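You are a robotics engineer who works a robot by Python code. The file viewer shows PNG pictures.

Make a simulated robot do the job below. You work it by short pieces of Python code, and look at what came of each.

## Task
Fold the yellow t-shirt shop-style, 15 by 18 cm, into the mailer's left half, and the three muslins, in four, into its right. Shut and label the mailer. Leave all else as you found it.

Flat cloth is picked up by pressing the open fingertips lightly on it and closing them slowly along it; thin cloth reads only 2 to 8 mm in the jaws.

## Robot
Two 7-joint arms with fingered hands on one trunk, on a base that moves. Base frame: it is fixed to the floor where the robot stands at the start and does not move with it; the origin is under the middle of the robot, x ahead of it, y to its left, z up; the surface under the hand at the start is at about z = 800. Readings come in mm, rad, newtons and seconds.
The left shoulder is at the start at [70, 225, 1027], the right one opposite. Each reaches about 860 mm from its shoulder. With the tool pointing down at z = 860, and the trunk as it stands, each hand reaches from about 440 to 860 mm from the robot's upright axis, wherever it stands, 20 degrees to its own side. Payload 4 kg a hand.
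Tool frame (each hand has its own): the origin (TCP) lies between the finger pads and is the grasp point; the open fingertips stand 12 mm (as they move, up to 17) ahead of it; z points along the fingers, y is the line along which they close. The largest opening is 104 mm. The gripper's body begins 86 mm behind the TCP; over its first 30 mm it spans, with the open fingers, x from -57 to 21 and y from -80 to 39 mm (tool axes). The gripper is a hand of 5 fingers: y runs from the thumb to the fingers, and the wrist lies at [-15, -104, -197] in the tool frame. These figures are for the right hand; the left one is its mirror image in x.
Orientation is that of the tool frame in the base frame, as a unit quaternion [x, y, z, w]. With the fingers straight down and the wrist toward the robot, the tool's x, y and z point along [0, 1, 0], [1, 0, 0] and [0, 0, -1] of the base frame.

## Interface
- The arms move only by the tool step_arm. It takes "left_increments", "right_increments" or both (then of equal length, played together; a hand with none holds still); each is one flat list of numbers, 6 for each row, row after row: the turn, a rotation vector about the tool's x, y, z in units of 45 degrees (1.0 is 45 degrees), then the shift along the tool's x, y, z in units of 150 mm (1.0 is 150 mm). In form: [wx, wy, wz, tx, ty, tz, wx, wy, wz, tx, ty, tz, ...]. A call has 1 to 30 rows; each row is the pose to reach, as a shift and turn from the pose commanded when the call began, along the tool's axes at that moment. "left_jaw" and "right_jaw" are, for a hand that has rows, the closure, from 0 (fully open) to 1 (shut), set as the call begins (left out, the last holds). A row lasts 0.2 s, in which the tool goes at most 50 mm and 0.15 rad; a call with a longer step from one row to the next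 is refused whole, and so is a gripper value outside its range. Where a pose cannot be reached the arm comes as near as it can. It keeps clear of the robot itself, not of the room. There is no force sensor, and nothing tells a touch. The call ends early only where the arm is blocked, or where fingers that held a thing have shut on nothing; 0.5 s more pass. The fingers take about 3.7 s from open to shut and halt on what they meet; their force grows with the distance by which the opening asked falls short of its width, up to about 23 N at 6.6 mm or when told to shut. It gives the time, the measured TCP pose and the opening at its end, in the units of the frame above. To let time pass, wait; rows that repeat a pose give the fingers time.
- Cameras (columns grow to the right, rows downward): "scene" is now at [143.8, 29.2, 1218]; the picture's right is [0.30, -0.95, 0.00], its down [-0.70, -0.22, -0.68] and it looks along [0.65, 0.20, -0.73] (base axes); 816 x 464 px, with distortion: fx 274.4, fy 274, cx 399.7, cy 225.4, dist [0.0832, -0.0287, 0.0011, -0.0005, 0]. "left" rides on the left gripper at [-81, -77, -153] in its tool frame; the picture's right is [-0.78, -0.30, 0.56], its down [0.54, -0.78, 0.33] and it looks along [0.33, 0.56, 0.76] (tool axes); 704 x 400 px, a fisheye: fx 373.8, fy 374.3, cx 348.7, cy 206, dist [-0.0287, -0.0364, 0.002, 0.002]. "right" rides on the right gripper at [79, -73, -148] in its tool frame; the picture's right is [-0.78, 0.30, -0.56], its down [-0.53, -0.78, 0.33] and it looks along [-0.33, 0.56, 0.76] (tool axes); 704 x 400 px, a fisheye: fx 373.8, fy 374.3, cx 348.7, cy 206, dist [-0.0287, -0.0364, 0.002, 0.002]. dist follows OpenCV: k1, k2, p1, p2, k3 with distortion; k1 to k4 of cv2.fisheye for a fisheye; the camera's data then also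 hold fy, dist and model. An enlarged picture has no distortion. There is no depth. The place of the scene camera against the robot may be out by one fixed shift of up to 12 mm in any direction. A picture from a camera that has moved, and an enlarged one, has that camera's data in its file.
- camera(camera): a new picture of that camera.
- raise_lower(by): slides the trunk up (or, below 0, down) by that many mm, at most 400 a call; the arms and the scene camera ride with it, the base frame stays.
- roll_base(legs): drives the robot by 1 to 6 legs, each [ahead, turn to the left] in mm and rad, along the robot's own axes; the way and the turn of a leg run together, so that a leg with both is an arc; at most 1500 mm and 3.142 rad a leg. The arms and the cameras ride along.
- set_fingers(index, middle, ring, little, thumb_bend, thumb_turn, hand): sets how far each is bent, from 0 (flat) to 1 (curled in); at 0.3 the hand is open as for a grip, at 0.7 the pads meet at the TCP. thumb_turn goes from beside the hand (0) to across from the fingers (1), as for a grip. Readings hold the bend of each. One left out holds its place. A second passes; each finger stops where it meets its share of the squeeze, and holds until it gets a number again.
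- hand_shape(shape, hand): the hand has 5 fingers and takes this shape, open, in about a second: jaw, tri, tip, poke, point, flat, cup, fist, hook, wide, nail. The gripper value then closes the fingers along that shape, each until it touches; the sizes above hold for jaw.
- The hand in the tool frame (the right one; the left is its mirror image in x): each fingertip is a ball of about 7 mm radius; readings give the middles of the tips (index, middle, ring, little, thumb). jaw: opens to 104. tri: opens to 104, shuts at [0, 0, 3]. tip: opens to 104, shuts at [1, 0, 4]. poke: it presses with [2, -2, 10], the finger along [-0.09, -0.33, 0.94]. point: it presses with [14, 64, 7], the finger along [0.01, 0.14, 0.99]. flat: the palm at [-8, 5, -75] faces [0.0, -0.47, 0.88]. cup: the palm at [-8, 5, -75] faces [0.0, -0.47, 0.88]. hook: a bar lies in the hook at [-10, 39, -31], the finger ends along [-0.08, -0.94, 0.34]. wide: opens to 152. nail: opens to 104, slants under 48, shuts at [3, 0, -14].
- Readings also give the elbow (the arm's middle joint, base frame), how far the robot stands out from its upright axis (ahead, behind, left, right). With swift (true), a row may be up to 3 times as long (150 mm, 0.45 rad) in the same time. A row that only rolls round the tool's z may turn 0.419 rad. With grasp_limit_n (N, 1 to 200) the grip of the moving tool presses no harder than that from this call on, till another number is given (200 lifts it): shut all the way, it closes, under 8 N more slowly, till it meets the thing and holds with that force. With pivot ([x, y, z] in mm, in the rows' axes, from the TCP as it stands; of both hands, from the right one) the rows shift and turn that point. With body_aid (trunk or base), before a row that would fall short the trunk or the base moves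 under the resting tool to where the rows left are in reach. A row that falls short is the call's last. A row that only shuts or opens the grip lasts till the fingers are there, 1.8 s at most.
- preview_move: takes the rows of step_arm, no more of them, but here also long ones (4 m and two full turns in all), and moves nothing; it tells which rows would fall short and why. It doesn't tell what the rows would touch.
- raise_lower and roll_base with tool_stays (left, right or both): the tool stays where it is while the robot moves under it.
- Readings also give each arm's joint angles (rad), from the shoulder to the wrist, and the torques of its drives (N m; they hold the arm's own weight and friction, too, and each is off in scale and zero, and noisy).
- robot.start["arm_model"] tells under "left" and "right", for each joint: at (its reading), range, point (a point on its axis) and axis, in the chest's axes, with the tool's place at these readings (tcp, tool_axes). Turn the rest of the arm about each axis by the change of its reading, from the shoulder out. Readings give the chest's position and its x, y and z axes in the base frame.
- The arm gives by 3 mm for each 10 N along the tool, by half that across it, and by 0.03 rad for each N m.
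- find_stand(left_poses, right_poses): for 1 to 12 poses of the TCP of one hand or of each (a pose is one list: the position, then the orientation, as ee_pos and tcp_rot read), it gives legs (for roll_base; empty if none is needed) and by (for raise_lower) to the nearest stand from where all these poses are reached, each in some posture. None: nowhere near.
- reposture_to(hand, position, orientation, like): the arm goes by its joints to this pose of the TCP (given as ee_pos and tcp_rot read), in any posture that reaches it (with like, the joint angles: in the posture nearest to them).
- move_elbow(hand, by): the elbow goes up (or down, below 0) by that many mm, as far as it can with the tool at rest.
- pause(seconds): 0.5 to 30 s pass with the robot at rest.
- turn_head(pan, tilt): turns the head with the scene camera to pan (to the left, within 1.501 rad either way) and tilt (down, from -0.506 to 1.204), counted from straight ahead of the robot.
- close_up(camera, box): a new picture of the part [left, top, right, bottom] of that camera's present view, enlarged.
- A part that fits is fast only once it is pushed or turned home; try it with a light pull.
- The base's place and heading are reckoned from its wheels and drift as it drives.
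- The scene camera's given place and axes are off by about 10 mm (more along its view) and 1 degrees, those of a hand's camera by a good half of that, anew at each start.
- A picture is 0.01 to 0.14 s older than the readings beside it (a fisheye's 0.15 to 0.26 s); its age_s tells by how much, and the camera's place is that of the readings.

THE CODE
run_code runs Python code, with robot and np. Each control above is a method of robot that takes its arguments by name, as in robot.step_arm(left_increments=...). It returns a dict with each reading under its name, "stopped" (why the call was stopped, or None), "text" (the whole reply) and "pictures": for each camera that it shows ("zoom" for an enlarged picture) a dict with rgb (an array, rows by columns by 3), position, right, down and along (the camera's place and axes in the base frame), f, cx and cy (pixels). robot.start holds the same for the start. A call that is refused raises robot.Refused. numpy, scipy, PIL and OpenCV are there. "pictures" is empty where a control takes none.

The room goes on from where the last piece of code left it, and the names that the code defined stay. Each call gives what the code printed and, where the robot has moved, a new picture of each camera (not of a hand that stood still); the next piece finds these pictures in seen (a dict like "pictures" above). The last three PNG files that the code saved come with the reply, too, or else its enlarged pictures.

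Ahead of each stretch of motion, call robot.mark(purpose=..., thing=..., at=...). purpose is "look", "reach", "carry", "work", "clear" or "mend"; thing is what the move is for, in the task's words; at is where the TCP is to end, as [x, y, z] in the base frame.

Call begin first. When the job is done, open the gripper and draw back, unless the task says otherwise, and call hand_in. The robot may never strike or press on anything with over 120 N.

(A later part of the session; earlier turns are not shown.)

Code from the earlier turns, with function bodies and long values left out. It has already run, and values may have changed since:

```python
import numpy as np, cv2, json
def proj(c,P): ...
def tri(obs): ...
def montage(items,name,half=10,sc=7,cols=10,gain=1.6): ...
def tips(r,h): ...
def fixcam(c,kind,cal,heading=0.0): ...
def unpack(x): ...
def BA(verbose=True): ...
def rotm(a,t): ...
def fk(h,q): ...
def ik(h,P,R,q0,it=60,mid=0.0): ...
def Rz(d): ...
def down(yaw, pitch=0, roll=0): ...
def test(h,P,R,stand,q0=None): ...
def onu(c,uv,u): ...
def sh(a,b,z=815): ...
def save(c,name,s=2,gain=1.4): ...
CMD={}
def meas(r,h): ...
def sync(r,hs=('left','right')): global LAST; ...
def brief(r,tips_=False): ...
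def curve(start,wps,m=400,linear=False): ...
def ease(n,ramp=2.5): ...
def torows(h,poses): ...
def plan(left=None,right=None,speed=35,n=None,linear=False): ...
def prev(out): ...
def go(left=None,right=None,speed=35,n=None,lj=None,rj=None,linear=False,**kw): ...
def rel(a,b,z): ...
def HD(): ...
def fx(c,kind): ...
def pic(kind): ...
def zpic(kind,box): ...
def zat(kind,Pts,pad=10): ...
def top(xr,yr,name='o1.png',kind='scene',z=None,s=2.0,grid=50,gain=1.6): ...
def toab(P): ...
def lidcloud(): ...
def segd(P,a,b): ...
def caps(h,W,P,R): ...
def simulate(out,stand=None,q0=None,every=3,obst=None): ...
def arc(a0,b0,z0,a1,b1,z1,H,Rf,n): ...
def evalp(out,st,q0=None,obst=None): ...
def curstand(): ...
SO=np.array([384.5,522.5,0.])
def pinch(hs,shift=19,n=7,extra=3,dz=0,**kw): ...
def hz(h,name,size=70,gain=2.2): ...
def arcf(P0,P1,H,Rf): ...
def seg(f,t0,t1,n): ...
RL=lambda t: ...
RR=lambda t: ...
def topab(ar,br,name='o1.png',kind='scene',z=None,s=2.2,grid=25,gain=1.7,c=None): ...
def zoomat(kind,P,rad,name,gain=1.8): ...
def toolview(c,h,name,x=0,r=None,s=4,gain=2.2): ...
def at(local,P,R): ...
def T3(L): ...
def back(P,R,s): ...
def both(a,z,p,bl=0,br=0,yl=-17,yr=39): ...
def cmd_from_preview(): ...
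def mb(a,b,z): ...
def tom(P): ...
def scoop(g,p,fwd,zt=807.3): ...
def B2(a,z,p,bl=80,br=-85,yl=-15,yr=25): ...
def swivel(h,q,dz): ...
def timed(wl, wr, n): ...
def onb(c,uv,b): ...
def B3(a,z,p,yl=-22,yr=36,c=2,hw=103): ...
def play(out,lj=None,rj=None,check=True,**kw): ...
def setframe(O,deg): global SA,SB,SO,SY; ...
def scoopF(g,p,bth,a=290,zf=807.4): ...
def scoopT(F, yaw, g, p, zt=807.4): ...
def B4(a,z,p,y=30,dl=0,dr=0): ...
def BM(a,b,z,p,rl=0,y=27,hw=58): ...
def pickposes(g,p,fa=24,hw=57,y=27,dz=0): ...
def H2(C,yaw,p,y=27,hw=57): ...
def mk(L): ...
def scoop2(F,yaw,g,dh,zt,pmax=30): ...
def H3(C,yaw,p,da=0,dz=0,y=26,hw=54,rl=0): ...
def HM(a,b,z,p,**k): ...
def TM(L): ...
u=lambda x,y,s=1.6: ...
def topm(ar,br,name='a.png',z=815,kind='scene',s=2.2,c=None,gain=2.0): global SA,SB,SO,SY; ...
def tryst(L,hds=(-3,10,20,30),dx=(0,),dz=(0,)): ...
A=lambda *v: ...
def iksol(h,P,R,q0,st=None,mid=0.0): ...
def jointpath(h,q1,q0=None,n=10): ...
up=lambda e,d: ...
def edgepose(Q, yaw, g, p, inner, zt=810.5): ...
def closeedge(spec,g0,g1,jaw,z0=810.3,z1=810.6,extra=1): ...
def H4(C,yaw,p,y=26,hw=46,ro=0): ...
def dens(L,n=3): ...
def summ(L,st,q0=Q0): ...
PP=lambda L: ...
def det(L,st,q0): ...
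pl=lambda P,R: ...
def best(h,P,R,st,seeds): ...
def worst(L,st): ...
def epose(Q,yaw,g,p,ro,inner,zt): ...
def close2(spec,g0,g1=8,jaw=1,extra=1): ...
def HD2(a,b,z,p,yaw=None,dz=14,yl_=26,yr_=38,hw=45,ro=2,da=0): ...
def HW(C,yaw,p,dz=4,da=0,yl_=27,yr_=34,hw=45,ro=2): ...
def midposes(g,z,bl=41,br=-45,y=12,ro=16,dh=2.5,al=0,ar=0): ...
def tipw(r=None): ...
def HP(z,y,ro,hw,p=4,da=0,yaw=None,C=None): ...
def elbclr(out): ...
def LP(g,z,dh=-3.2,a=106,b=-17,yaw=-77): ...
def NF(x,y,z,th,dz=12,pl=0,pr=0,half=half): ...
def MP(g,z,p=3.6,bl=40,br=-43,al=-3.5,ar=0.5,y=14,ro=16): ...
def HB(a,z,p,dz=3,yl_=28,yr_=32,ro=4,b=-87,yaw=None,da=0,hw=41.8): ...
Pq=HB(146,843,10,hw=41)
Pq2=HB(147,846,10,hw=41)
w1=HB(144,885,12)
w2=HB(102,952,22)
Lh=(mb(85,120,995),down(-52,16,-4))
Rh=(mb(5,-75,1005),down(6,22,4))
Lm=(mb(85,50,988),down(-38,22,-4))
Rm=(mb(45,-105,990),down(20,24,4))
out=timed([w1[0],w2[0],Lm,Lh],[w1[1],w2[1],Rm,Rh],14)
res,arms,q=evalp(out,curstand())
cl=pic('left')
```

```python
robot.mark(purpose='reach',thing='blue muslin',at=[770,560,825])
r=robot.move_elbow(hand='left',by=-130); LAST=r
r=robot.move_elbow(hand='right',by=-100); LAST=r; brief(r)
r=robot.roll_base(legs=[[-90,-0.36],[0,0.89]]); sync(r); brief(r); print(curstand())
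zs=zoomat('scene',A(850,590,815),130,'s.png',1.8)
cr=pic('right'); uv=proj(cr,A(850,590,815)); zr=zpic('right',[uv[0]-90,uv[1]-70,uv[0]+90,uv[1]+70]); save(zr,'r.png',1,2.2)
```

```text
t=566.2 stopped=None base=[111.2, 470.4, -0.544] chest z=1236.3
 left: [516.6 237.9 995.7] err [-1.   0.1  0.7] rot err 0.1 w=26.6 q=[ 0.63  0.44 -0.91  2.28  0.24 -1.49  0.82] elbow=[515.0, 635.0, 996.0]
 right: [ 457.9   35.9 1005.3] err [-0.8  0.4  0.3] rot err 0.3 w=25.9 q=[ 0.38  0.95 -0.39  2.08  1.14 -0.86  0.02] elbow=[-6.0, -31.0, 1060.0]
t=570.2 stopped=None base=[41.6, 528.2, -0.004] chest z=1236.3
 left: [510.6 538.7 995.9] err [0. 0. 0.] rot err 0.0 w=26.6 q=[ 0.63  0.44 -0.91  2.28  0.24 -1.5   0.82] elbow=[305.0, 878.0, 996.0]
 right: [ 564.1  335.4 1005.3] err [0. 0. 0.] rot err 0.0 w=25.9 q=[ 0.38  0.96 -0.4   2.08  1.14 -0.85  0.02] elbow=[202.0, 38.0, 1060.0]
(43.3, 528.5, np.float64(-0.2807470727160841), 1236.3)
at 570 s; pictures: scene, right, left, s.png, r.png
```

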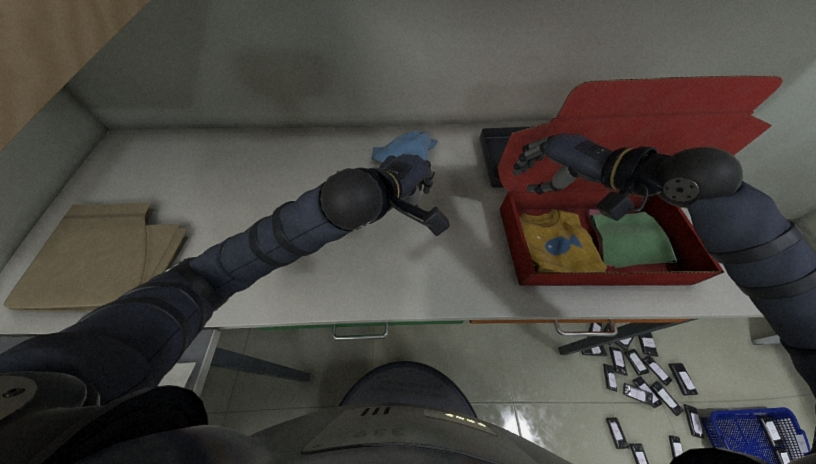

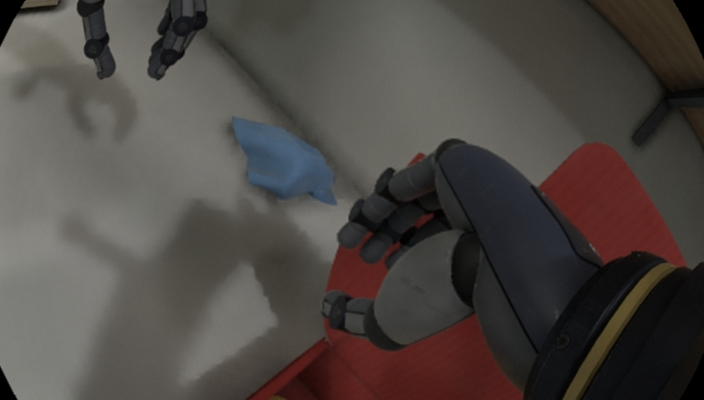

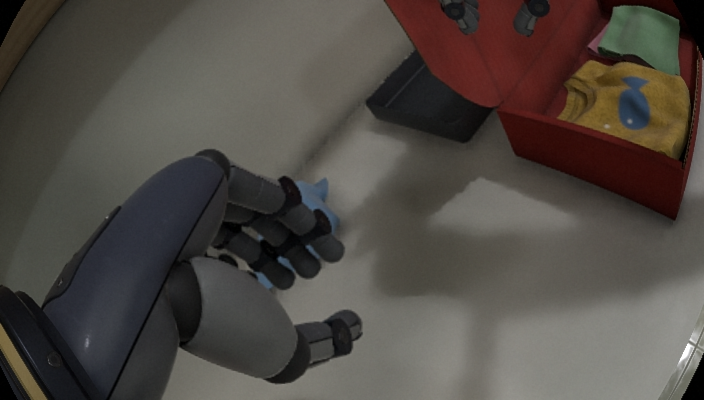

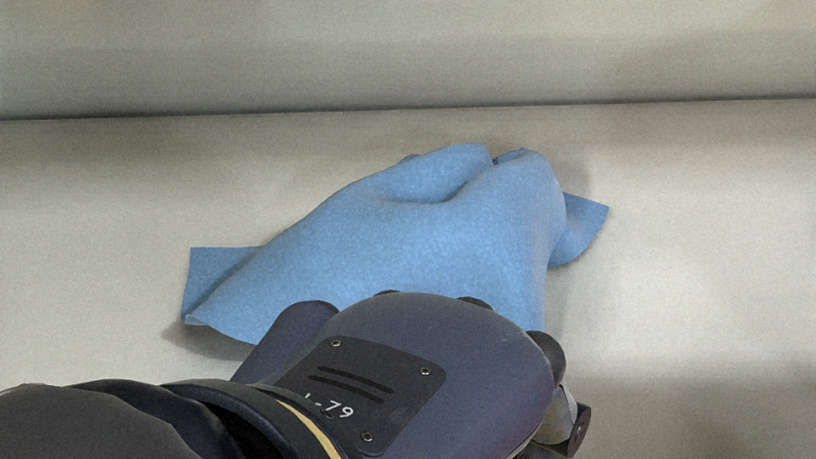

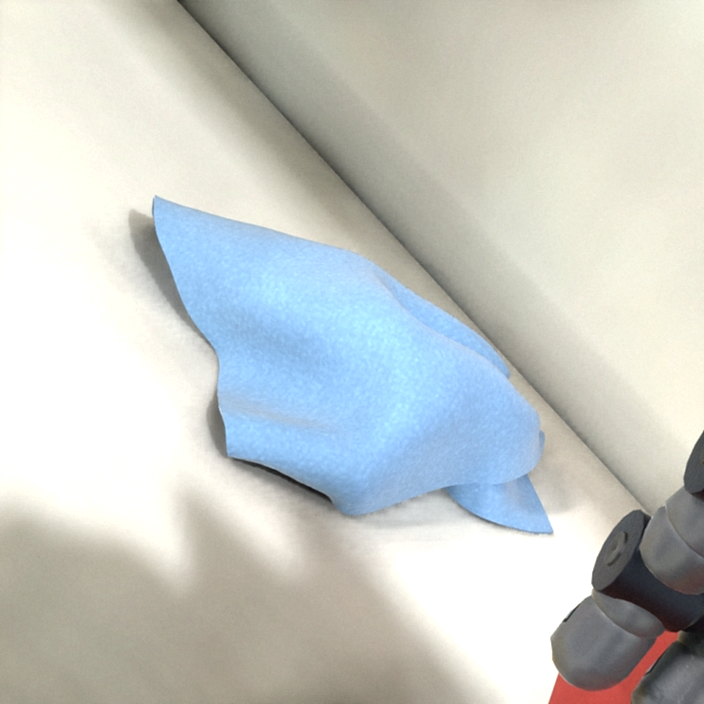

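```python
for p in (0,10,20,30):
    Rg=down(15,p,0)
    o=plan(right=[(A(580,450,990),down(28,22,2)),(A(690,530,900),down(18,p+4,0)),(A(765,560,815),Rg),(A(785,565,815),Rg)],left=[(A(560,660,985),down(-28,16,-2)),(A(600,770,950),down(-40,16,0))])
    print(p,evalp(o,curstand()))
```

```text
0 ({'left': [0, (0.24, 4), (80, 'fore-cab')], 'right': [26, (0.05, 4), (27, 'palm-lid')]}, (65, 'palm-cam'), {'left': array([ 0.621,  1.09 , -0.767,  1.851,  1.311, -0.678, -0.169]), 'right': array([ 1.18 , -0.303, -1.651,  0.082,  1.334, -0.58 ,  0.261])})
10 ({'left': [0, (0.24, 4), (80, 'fore-cab')], 'right': [0, (0.21, 2), (27, 'palm-lid')]}, (75, 'palm-cam'), {'left': array([ 0.621,  1.09 , -0.767,  1.851,  1.311, -0.678, -0.169]), 'right': array([ 1.   , -0.188, -0.855,  0.438,  0.281, -0.576,  0.462])})
20 ({'left': [0, (0.24, 4), (80, 'fore-cab')], 'right': [0, (0.28, 2), (27, 'palm-lid')]}, (80, 'cam-cam'), {'left': array([ 0.621,  1.09 , -0.767,  1.851,  1.311, -0.678, -0.169]), 'right': array([ 0.853, -0.117, -0.803,  0.657, -0.029, -0.495,  0.658])})
30 ({'left': [0, (0.24, 4), (80, 'fore-cab')], 'right': [0, (0.27, 2), (27, 'palm-lid')]}, (81, 'cam-cam'), {'left': array([ 0.621,  1.09 , -0.767,  1.851,  1.311, -0.678, -0.169]), 'right': array([ 0.723, -0.134, -0.635,  0.725, -0.444, -0.339,  0.837])})
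at 570 s; pictures: none, as the robot has not moved
```

```python
o=plan(right=[(A(578,450,990),down(28,22,2)),(A(695,535,890),down(16,20,0))],left=[(A(560,660,985),down(-28,16,-2)),(A(610,770,930),down(-40,12,0))])
print(evalp(o,curstand())[:2])
robot.mark(purpose='reach',thing='blue muslin',at=[765,560,818])
play(o,lj=0.5,rj=0.55)
zs=zoomat('scene',A(830,600,815),120,'s.png',1.8)
def hzat(h,P,w,name,gain=2.2):
    c=pic(h); uv=proj(c,np.array(P,float)); z=zpic(h,[max(0,uv[0]-w),max(0,uv[1]-w),min(704,uv[0]+w),min(400,uv[1]+w)]); save(z,name,1,gain); return z
zr=hzat('right',A(815,590,815),110,'r.png'); zl=hzat('left',A(830,620,815),100,'l.png')
```

```text
({'left': [0, (0.23, 4), (83, 'fore-cab')], 'right': [0, (0.36, 4), (27, 'palm-lid')]}, (116, 'cam-cam'))
t=572.7 stopped=None base=[41.6, 528.2, -0.004] chest z=1235.9
 left: [610.3 770.3 929.4] err [ 0.3  0.3 -0.6] rot err 0.5 w=50.8 q=[ 0.61  1.   -0.72  1.77  1.27 -0.78 -0.21] elbow=[237.0, 1023.0, 1089.0]
 right: [695.8 535.5 889.7] err [ 0.8  0.5 -0.3] rot err 0.3 w=46.2 q=[ 0.64  0.16 -0.81  1.47  0.03 -0.96  0.62] elbow=[319.0, 265.0, 981.0]
  >> left joints allow a turn about the tool's z of: [2.967, -1.92] | right joints allow a turn about the tool's z of: [0.873, -2.094]
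at 573 s; pictures: scene, right, left, s.png, r.png, l.png
```

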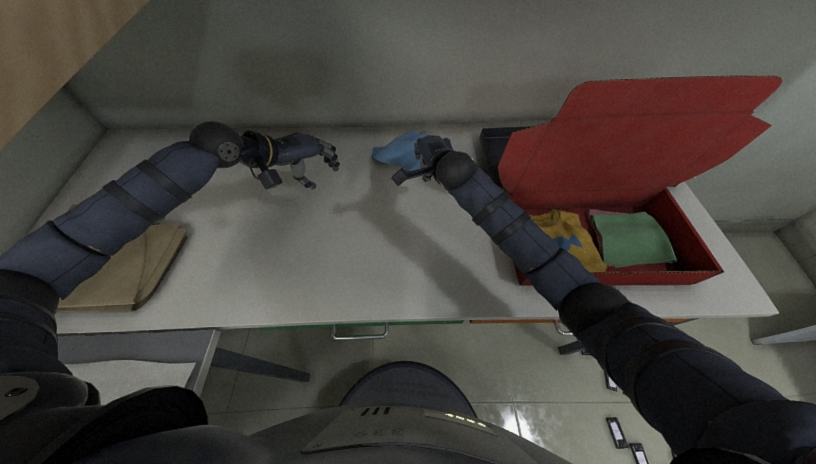

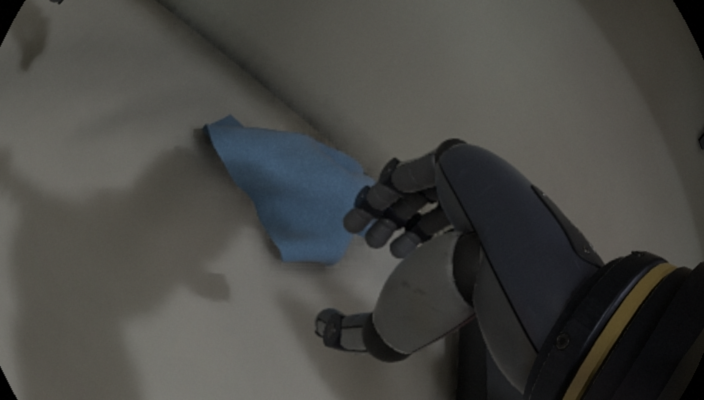

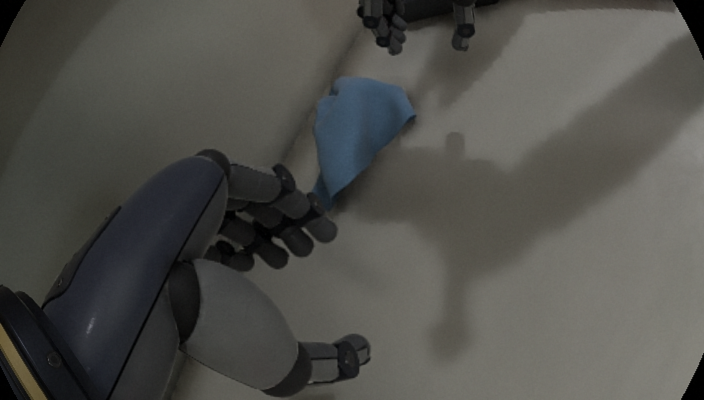

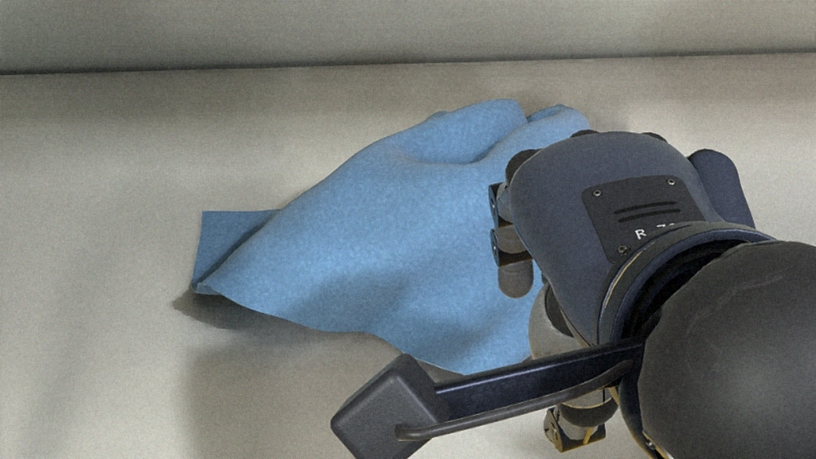

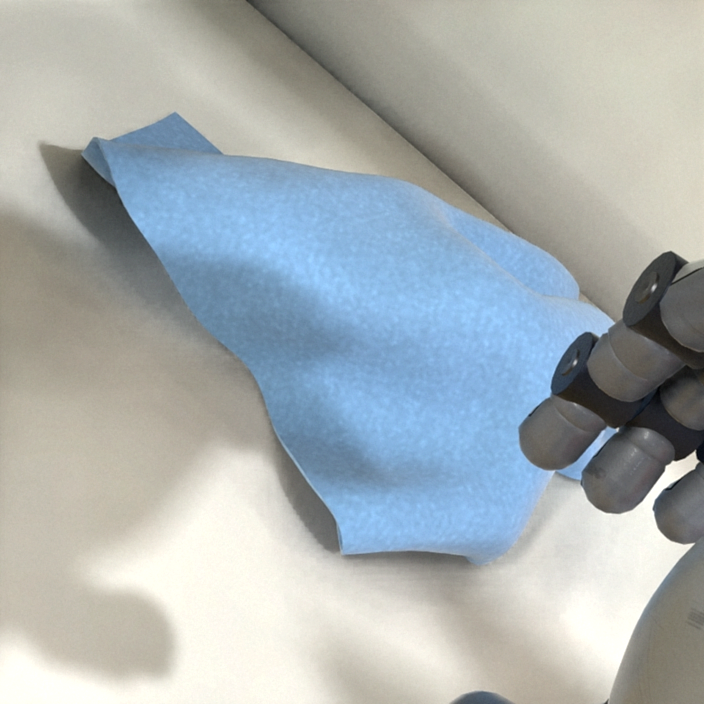

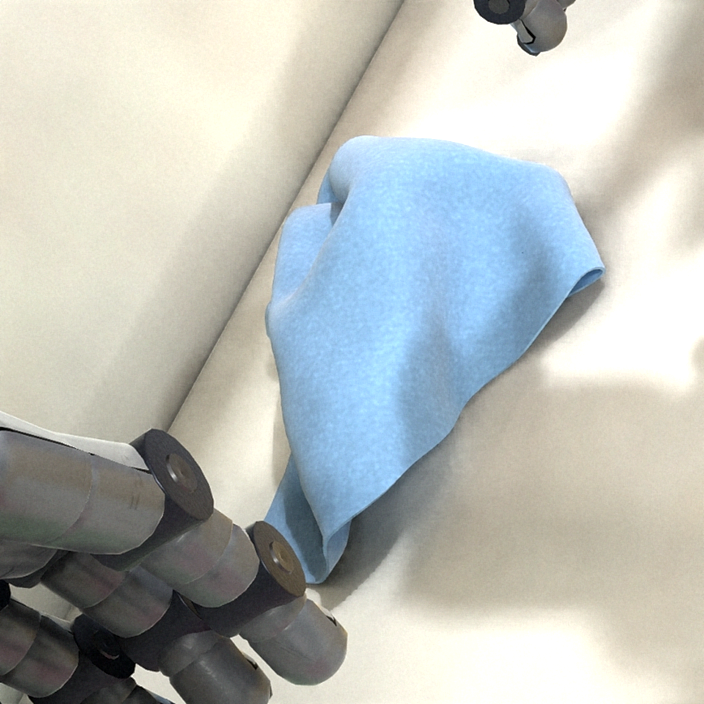

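```python
T3([('hairpin tip',[(zr,(343,553)),(zl,(605,270))]),('hook',[(zr,(478,563)),(zl,(560,172))]),('left hairpin',[(zr,(95,138)),(zl,(328,538)),(zs,(205,287))]),('C2',[(zr,(176,112)),(zs,(202,211))]),('edge low',[(zr,(248,370)),(zl,(465,408)),(zs,(368,334))])])
F=A(783,557,0)
for g,dh in ((25,3.5),(25,5)):
    Pp=scoop2(F,20,g,dh,807.4); print(Pp[0],prev(plan(right=[up(Pp,25),Pp]))[:300])
    print(evalp(plan(right=[up(Pp,25),Pp]+[scoop2(F,20,gg,dh,807.4) for gg in (20,14,8)]),curstand()))
```

```text
hairpin tip ab [215.5  12.2] xyz [753.5 558.7 802.1] [1.5 1.5]
hook ab [239.8 -18.4] xyz [777.8 528.1 816.3] [2.7 2.7]
left hairpin ab [249.9 140. ] xyz [787.9 686.5 821.9] [1.9 1.3 1.1]
C2 ab [318.  151.6] xyz [856.  698.1 802.9] [0.6 0.6]
edge low ab [254.   68.5] xyz [792.  615.  794.1] [1.4 1.3 0.1]
[759.315 548.379 812.941] every row is in reach
right fingertips at the last pose, as now bent (base frame): [[787.0, 565.0, 811.0], [792.0, 548.0, 811.0], [798.0, 533.0, 815.0], [804.0, 520.0, 827.0], [731.0, 538.0, 808.0]]
({'right': [0, (0.31, 2), (51, 'fore-lid')]}, (999, ''), {'right': array([ 0.918, -0.059, -0.908,  0.668,  0.357, -0.581,  0.396])})
[759.268 548.362 813.681] every row is in reach
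right fingertips at the last pose, as now bent (base frame): [[787.0, 565.0, 813.0], [792.0, 548.0, 813.0], [798.0, 533.0, 817.0], [804.0, 520.0, 829.0], [731.0, 538.0, 808.0]]
({'right': [0, (0.34, 2), (52, 'fore-lid')]}, (999, ''), {'right': array([ 0.857, -0.021, -0.904,  0.758,  0.221, -0.511,  0.504])})
at 573 s; pictures: scene
```

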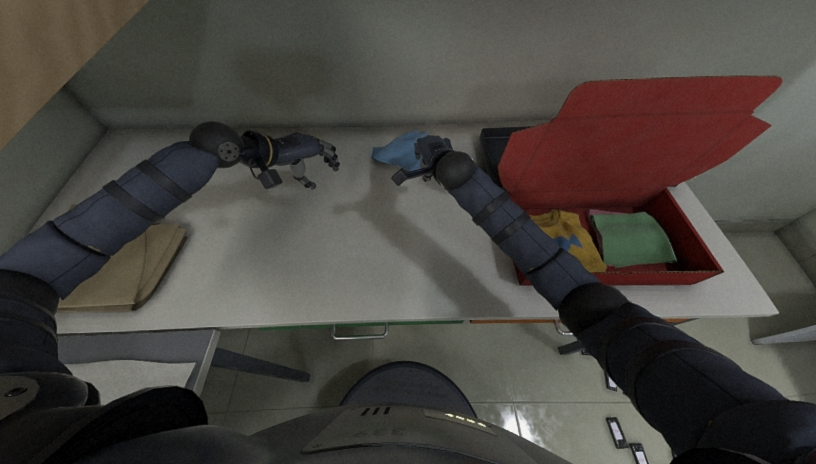

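```python
zr2=hzat('right',A(770,560,808),42,'r.png',2.6); zl2=hzat('left',A(770,565,808),32,'l.png',2.6)
```

```text
at 573 s; pictures: r.png, l.png
```

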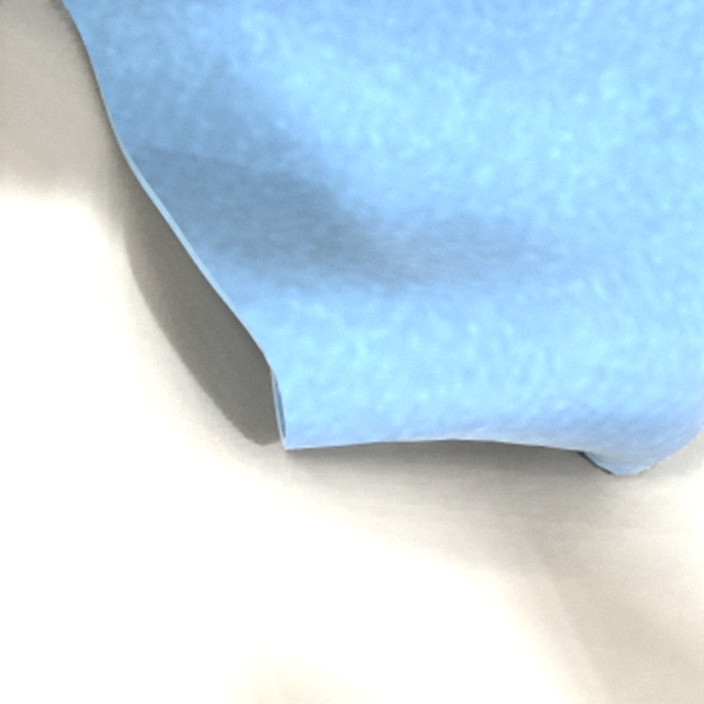

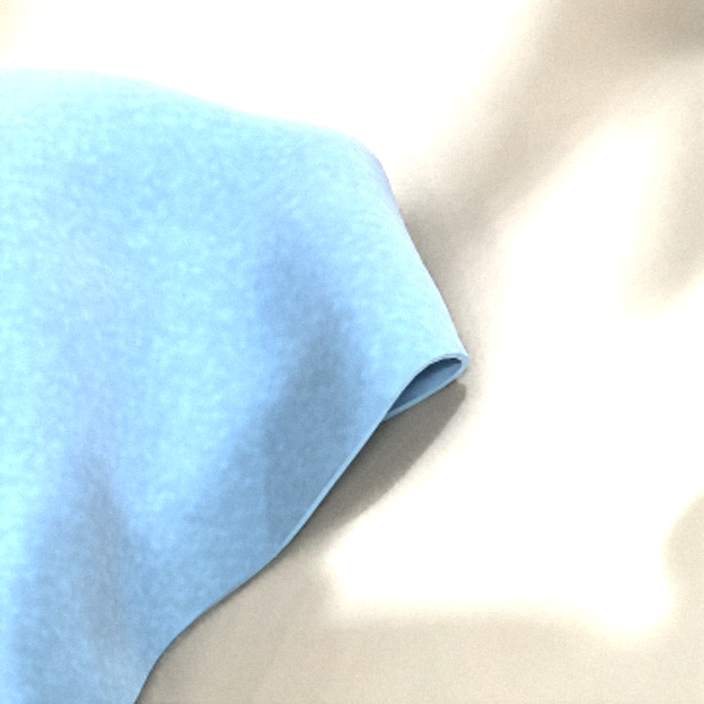

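```python
F=A(780,556,0)
Pp=scoop2(F,20,26,4.5,807.6)
go(right=[up(scoop2(F,19,26,9,807.6),28),Pp],rj=0.64,speed=25,tips_=True); tipw()
hz('right','r.png',110); zl2=hzat('left',A(770,565,808),45,'l.png',2.4)
```

```text
t=574.5 stopped=None base=[41.6, 528.2, -0.004] chest z=1236.6
 left: [610.2 770.  929.5] err [ 0.2  0.  -0.5] rot err 0.4 w=50.8 q=[ 0.61  1.   -0.72  1.78  1.27 -0.78 -0.2 ] elbow=[237.0, 1023.0, 1089.0]
    tips [[-5.9, 31.7, 3.9], [10.9, 33.0, 3.3], [28.4, 32.7, 0.1], [43.2, 36.5, -11.4], [0.3, -33.5, 2.9]] bend [0.51, 0.5, 0.5, 0.5, 0.52, 1.0]
 right: [755.8 546.8 814.4] err [ 0.4 -0.2  0.8] rot err 0.1 w=37.1 q=[ 0.95 -0.04 -0.95  0.72  0.47 -0.75  0.36] elbow=[386.0, 331.0, 1054.0]
    tips [[6.3, 25.3, 4.2], [-11.1, 26.4, 4.1], [-27.7, 26.9, 0.1], [-41.5, 27.8, -11.8], [0.6, -25.6, 2.7]] bend [0.56, 0.55, 0.55, 0.56, 0.56, 1.0]
  >> right joints allow a turn about the tool's z of: [0.698, -0.349]
left [[630.7, 745.0, 932.5], [642.4, 757.1, 933.3], [653.0, 771.1, 936.3], [663.5, 781.6, 948.3], [585.8, 790.9, 919.5]]
right [[777.7, 561.5, 812.4], [784.6, 545.5, 812.6], [790.5, 529.9, 816.6], [795.0, 516.9, 828.6], [731.8, 538.7, 809.5]]
at 574 s; pictures: scene, right, r.png, l.png
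```

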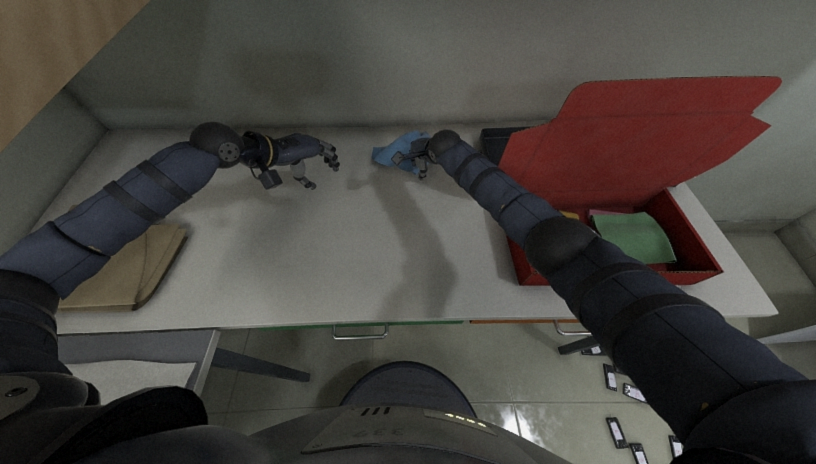

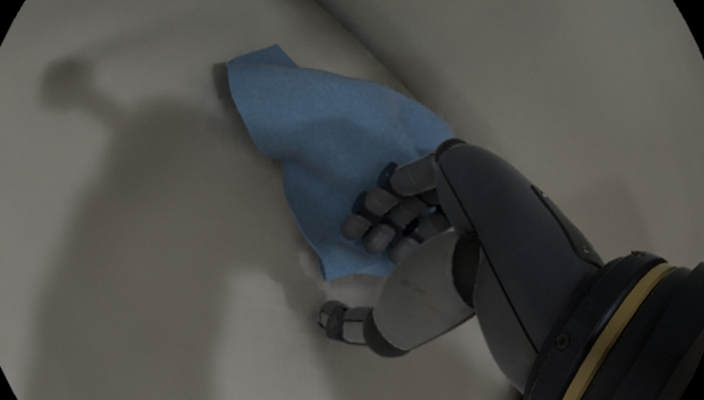

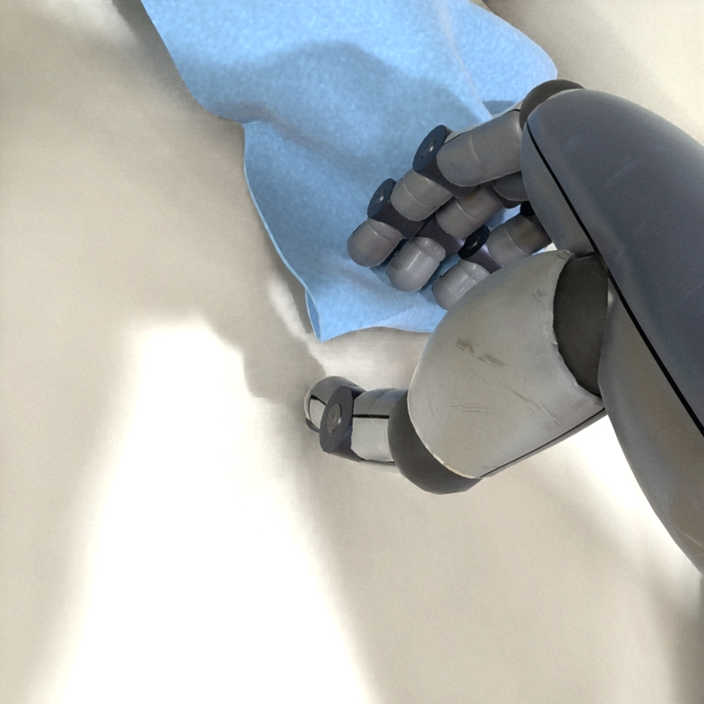

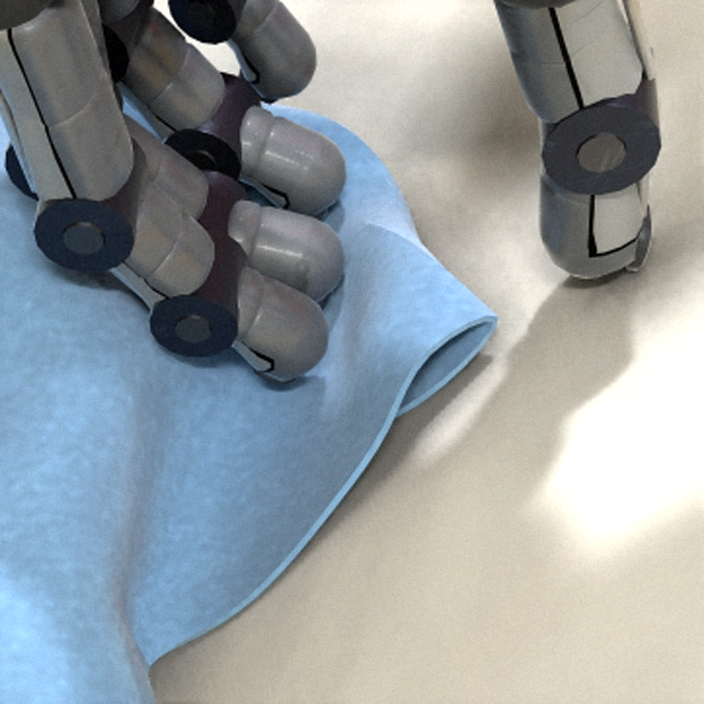

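```python
gs=[max(8,26-2.8*(i+.9)) for i in range(8)]
play({'right':[scoop2(F,20,26,3.2,807.3)]+[scoop2(F-A(0.94,0.34,0)*(26-g)*0.15,20,g,3.2,807.3,pmax=14) for g in gs]},rj=1,tips_=True)
hz('right','r.png',110); zl2=hzat('left',A(775,565,812),45,'l.png',2.4)
```

```text
t=576.7 stopped=None base=[41.6, 528.2, -0.004] chest z=1235.6
 left: [610.  770.1 929.9] err [ 0.   0.1 -0.1] rot err 0.4 w=50.8 q=[ 0.61  1.   -0.72  1.78  1.27 -0.78 -0.2 ] elbow=[237.0, 1023.0, 1089.0]
    tips [[-5.9, 31.7, 3.9], [10.9, 33.0, 3.3], [28.4, 32.7, 0.1], [43.2, 36.5, -11.4], [0.3, -33.5, 2.9]] bend [0.51, 0.5, 0.5, 0.5, 0.52, 1.0]
 right: [769.5 552.1 814.4] err [ 0.1 -0.   1.8] rot err 0.3 w=0.0 q=[ 1.    0.   -1.18  0.71  0.5  -0.58  0.56] elbow=[394.0, 320.0, 1063.0]
    tips [[6.0, 4.5, 4.1], [-13.3, 1.5, 5.4], [-28.6, -0.8, 0.1], [-42.3, 1.5, -12.2], [0.5, -7.4, 2.8]] bend [0.7, 0.71, 0.72, 0.72, 0.7, 1.0]
  >> right joints allow a turn about the tool's z of: [0.698, -0.175]
at 577 s; pictures: scene, right, r.png, l.png
```

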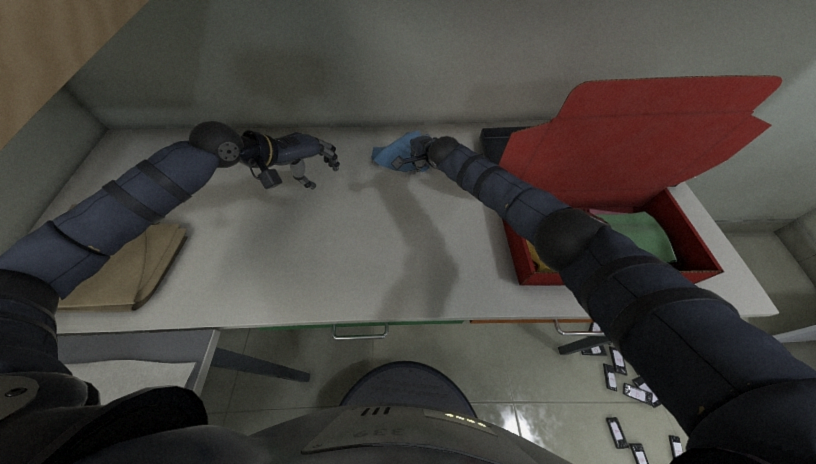

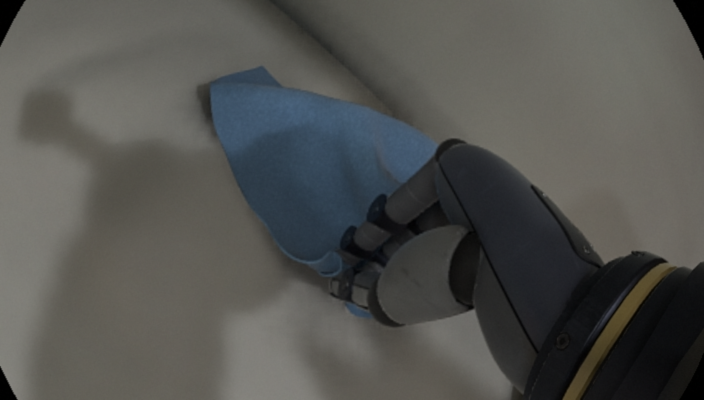

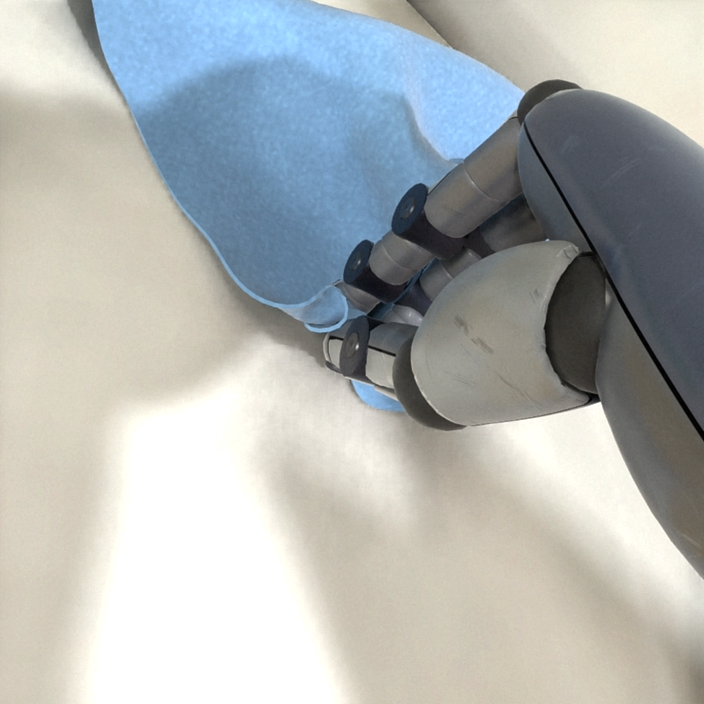

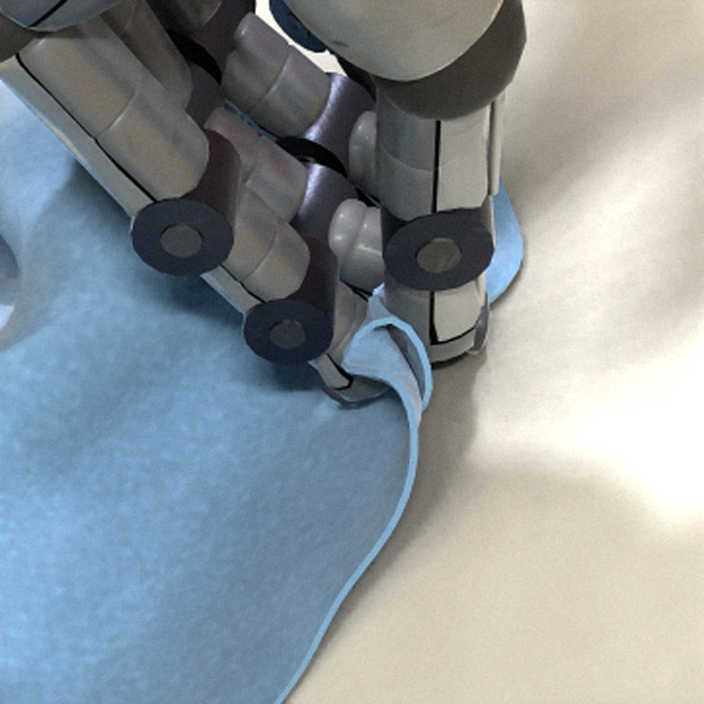

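```python
robot.mark(purpose='work',thing='blue muslin',at=[560,530,1170])
o=plan(right=[(A(769,552,845),down(20,15,0)),(A(745,548,930),down(21,22,0)),(A(700,545,1010),down(23,30,0))],speed=24)
print(evalp(o,curstand()))
play(o,tips_=True)
zs=zoomat('scene',A(760,570,900),160,'s.png',1.8); zl=hzat('left',A(770,570,890),150,'l.png'); zr=hz('right','r.png',160)
```

```text
({'right': [0, (0.42, 2), (45, 'fore-lid')]}, (999, ''), {'right': array([ 0.952,  0.37 , -1.079,  1.667,  0.207, -0.928,  0.852])})
t=579.3 stopped=None base=[41.6, 528.2, -0.004] chest z=1236.0
 left: [610.4 770.1 929.6] err [ 0.4  0.1 -0.4] rot err 0.4 w=50.8 q=[ 0.61  1.   -0.72  1.78  1.27 -0.78 -0.2 ] elbow=[237.0, 1023.0, 1089.0]
    tips [[-5.9, 31.7, 3.9], [10.9, 33.0, 3.3], [28.4, 32.7, 0.1], [43.2, 36.5, -11.4], [0.3, -33.5, 2.9]] bend [0.51, 0.5, 0.5, 0.5, 0.52, 1.0]
 right: [ 700.6  544.6 1009.8] err [ 0.6 -0.4 -0.2] rot err 0.2 w=0.0 q=[ 0.94  0.36 -1.06  1.67  0.2  -0.93  0.84] elbow=[371.0, 201.0, 1058.0]
    tips [[5.2, 4.3, 4.3], [-13.3, 1.5, 5.4], [-28.6, -0.8, 0.1], [-42.3, 1.5, -12.2], [-1.2, -7.2, 3.4]] bend [0.7, 0.71, 0.72, 0.72, 0.7, 1.0]
  >> right joints allow a turn about the tool's z of: [1.571, -0.698]
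at 580 s; pictures: scene, right, s.png, l.png, r.png
```

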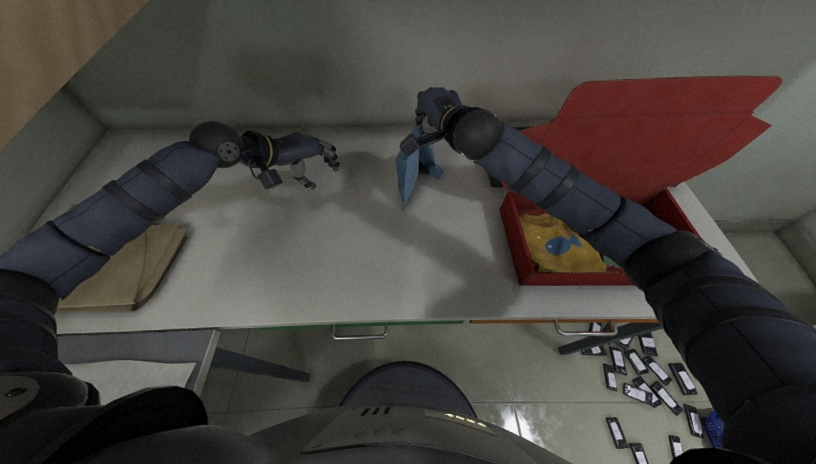

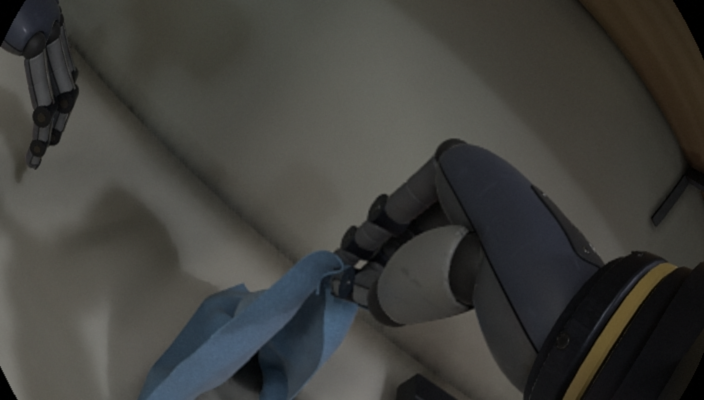

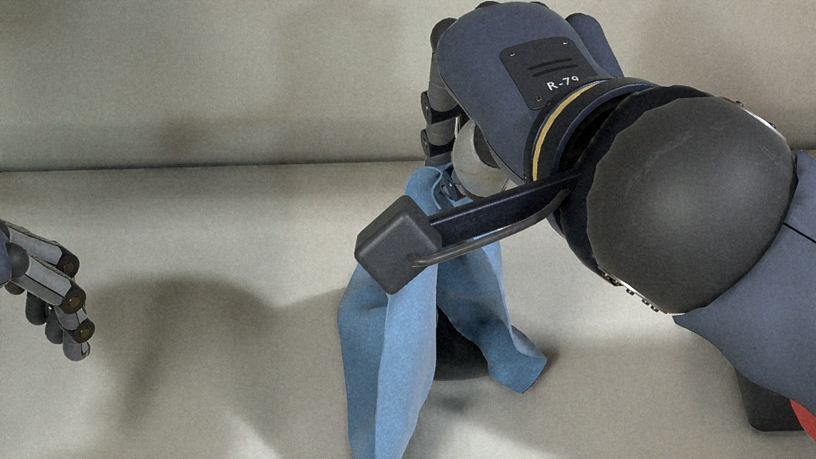

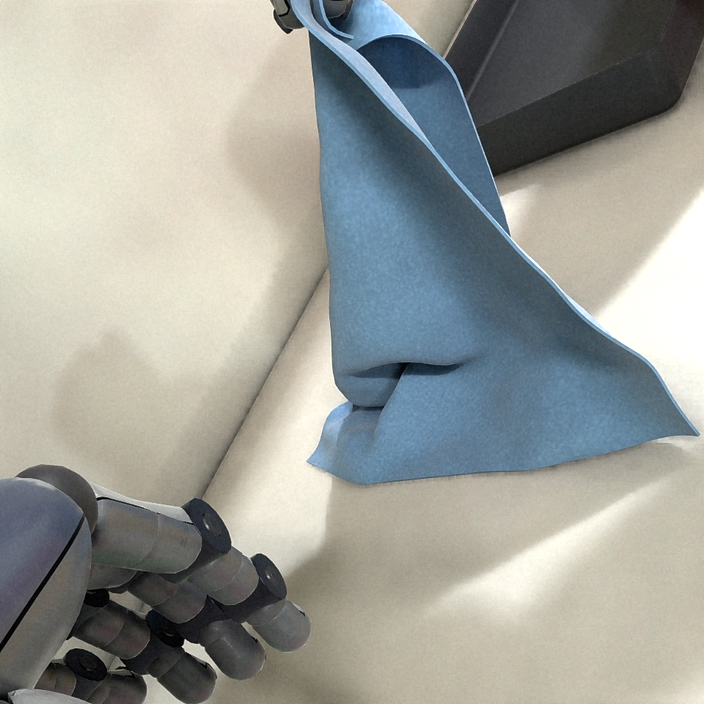

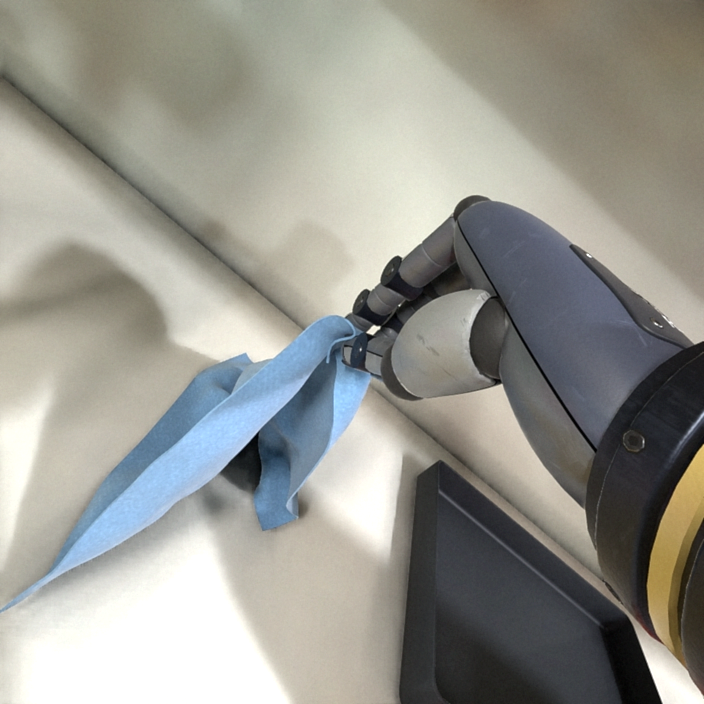

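```python
for tgt in ((A(600,560,1100),down(5,32,0)),(A(620,560,1100),down(0,35,5))):
    o=plan(right=[(A(660,550,1060),down(14,31,0)),tgt],speed=22)
    print(evalp(o,curstand()),prev(o)[:100])
# fold-over poses: reach test
def PP(x,y,z,th,yl,yr,pl=10,pr=10,half=118):
    u=np.array([-np.sin(np.radians(th)),np.cos(np.radians(th)),0]); C=A(x,y,z)
    return (C+u*half,down(yl,pl,0)),(C-u*half,down(yr,pr,0))
for th,yl,yr in ((-55,-62,-25),(-55,-62,-10),(-70,-75,-20)):
    d=np.array([np.cos(np.radians(th)),np.sin(np.radians(th))]); C=np.array([545,610.])
    seq=[(CMD['left'],tgt)]+[PP(*(C+d*s),z,th,yl,yr,p,p) for s,z,p in ((-60,1075,30),(0,1010,25),(75,945,15),(20,900,10),(-55,828,15))]
    print(th,yl,yr,evalp(mk(dens(seq,4)),curstand()))
```

```text
({'right': [0, (0.33, 6), (81, 'wrist-lid')]}, (999, ''), {'right': array([ 0.977,  0.189, -1.078,  2.027, -0.07 , -1.678,  1.037])}) every row is in reach
right fingertips at the last pose, as now bent (base frame): [[605.0, 566.0, 1
({'right': [0, (0.41, 6), (82, 'wrist-lid')]}, (999, ''), {'right': array([ 0.941,  0.187, -1.059,  1.982, -0.15 , -1.598,  1.095])}) every row is in reach
right fingertips at the last pose, as now bent (base frame): [[626.0, 566.0, 1
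-55 -62 -25 ({'left': [0, (0.72, 4), (4, 'wrist-cab')], 'right': [84, (0.02, 2), (111, 'upper-lid')]}, (73, 'upper-wrist'), {'left': array([ 0.573,  0.758, -0.759,  1.412,  1.653, -0.834, -1.004]), 'right': array([-0.083, -0.221, -0.997,  1.737, -1.082, -1.606,  1.213])})
-55 -62 -10 ({'left': [0, (0.72, 4), (4, 'wrist-cab')], 'right': [0, (0.03, 2), (108, 'upper-lid')]}, (74, 'upper-wrist'), {'left': array([ 0.573,  0.758, -0.759,  1.412,  1.653, -0.834, -1.004]), 'right': array([-0.102, -0.105, -0.997,  1.87 , -0.945, -1.44 ,  1.029])})
-70 -75 -20 ({'left': [0, (0.73, 4), (4, 'wrist-cab')], 'right': [103, (0.02, 2), (112, 'upper-lid')]}, (58, 'upper-cam'), {'left': array([ 0.723,  0.589, -0.758,  1.122,  1.73 , -1.085, -1.292]), 'right': array([-0.051, -0.252, -1.046,  1.674, -1.054, -1.582,  1.205])})
at 580 s; pictures: scene
```

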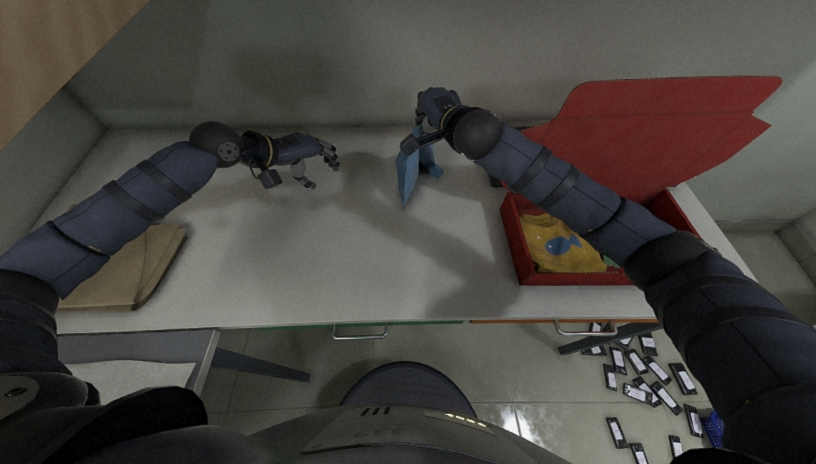

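```python
tgt=(A(620,550,1100),down(3,35,3))
for C in ([555,600.],[570,620.],[580,590.]):
  C=np.array(C)
  for th,yl,yr in ((-42,-52,3),(-50,-55,0)):
    d=np.array([np.cos(np.radians(th)),np.sin(np.radians(th))])
    seq=[(CMD['left'],tgt)]+[PP(*(C+d*s),z,th,yl,yr,p,p) for s,z,p in ((80,1075,35),(0,1000,25),(-75,945,15),(-20,900,8),(55,828,2))]
    r1=evalp(mk(dens(seq,4)),curstand())
    old=(SO.copy(),SY); setframe(A(*C,0),th+90); Lq=MP(30.5,813,al=0,ar=0); setframe(*old)
    r2=evalp(mk(dens([seq[-1],(up(seq[-1][0],60),up(seq[-1][1],60)),(up(Lq[0],40),up(Lq[1],40)),Lq,H4([C[0],C[1],940],th+80,10,y=22,hw=43,ro=8)],5)),curstand(),q0=r1[2])
    print(C,th,'\n  ',r1[:2],'\n  ',r2[:2])
```

```text
[555. 600.] -42 
   ({'left': [0, (0.67, 4), (60, 'wrist-cab')], 'right': [0, (0.1, 4), (107, 'fing-lid')]}, (120, 'cam-cam')) 
   ({'left': [0, (0.29, 6), (94, 'upper-cab')], 'right': [0, (0.38, 6), (26, 'wrist-lid')]}, (-5, 'cam-cam'))
[555. 600.] -50 
   ({'left': [0, (0.73, 4), (66, 'wrist-cab')], 'right': [0, (0.07, 4), (109, 'upper-lid')]}, (122, 'cam-cam')) 
   ({'left': [0, (0.28, 4), (92, 'upper-cab')], 'right': [0, (0.36, 6), (37, 'wrist-lid')]}, (-4, 'cam-cam'))
[570. 620.] -42 
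   ({'left': [0, (0.73, 4), (47, 'wrist-cab')], 'right': [0, (0.18, 4), (105, 'upper-lid')]}, (120, 'cam-cam')) 
   ({'left': [0, (0.31, 4), (90, 'upper-cab')], 'right': [0, (0.39, 6), (38, 'wrist-lid')]}, (-5, 'cam-cam'))
[570. 620.] -50 
   ({'left': [0, (0.73, 4), (56, 'wrist-cab')], 'right': [0, (0.15, 4), (102, 'upper-lid')]}, (122, 'cam-cam')) 
   ({'left': [0, (0.31, 4), (88, 'upper-cab')], 'right': [0, (0.36, 6), (44, 'wrist-lid')]}, (-4, 'cam-cam'))
[580. 590.] -42 
   ({'left': [0, (0.73, 4), (63, 'wrist-cab')], 'right': [0, (0.16, 4), (82, 'fing-lid')]}, (120, 'cam-cam')) 
   ({'left': [0, (0.31, 6), (89, 'upper-cab')], 'right': [0, (0.42, 6), (6, 'wrist-lid')]}, (-5, 'cam-cam'))
[580. 590.] -50 
   ({'left': [0, (0.73, 4), (70, 'wrist-cab')], 'right': [0, (0.12, 4), (100, 'fing-lid')]}, (122, 'cam-cam')) 
   ({'left': [0, (0.37, 4), (88, 'upper-cab')], 'right': [0, (0.37, 6), (13, 'wrist-lid')]}, (-4, 'cam-cam'))
at 580 s; pictures: none, as the robot has not moved
```

```python
tgt=(A(625,555,1110),down(0,36,3))
o=plan(right=[(A(665,550,1065),down(12,32,1)),tgt],speed=20)
robot.mark(purpose='work',thing='blue muslin',at=[625,555,1110])
play(o,tips_=True)
zs=zoomat('scene',A(620,590,930),170,'s.png',1.8); zl=hzat('left',A(640,580,900),170,'l.png'); zr=hz('right','r.png',200)
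```

```text
t=582.0 stopped=None base=[41.6, 528.2, -0.004] chest z=1235.7
 left: [610.6 770.2 929.8] err [ 0.6  0.2 -0.2] rot err 0.4 w=50.8 q=[ 0.61  1.   -0.72  1.78  1.27 -0.79 -0.2 ] elbow=[237.0, 1023.0, 1089.0]
    tips [[-5.9, 31.7, 3.9], [10.9, 33.0, 3.3], [28.4, 32.7, 0.1], [43.2, 36.5, -11.4], [0.3, -33.5, 2.9]] bend [0.51, 0.5, 0.5, 0.5, 0.52, 1.0]
 right: [ 625.1  555.6 1110. ] err [0.1 0.6 0. ] rot err 0.3 w=0.0 q=[ 0.96  0.18 -1.05  1.97 -0.16 -1.62  1.06] elbow=[387.0, 261.0, 1057.0]
    tips [[6.8, 4.3, 5.4], [-13.0, 0.6, 4.5], [-28.6, -0.8, 0.1], [-42.3, 1.5, -12.2], [-0.1, -6.5, 2.9]] bend [0.69, 0.71, 0.72, 0.72, 0.7, 1.0]
  >> right joints allow a turn about the tool's z of: [0.873, -4.538]
at 585 s; pictures: scene, right, s.png, l.png, r.png
```

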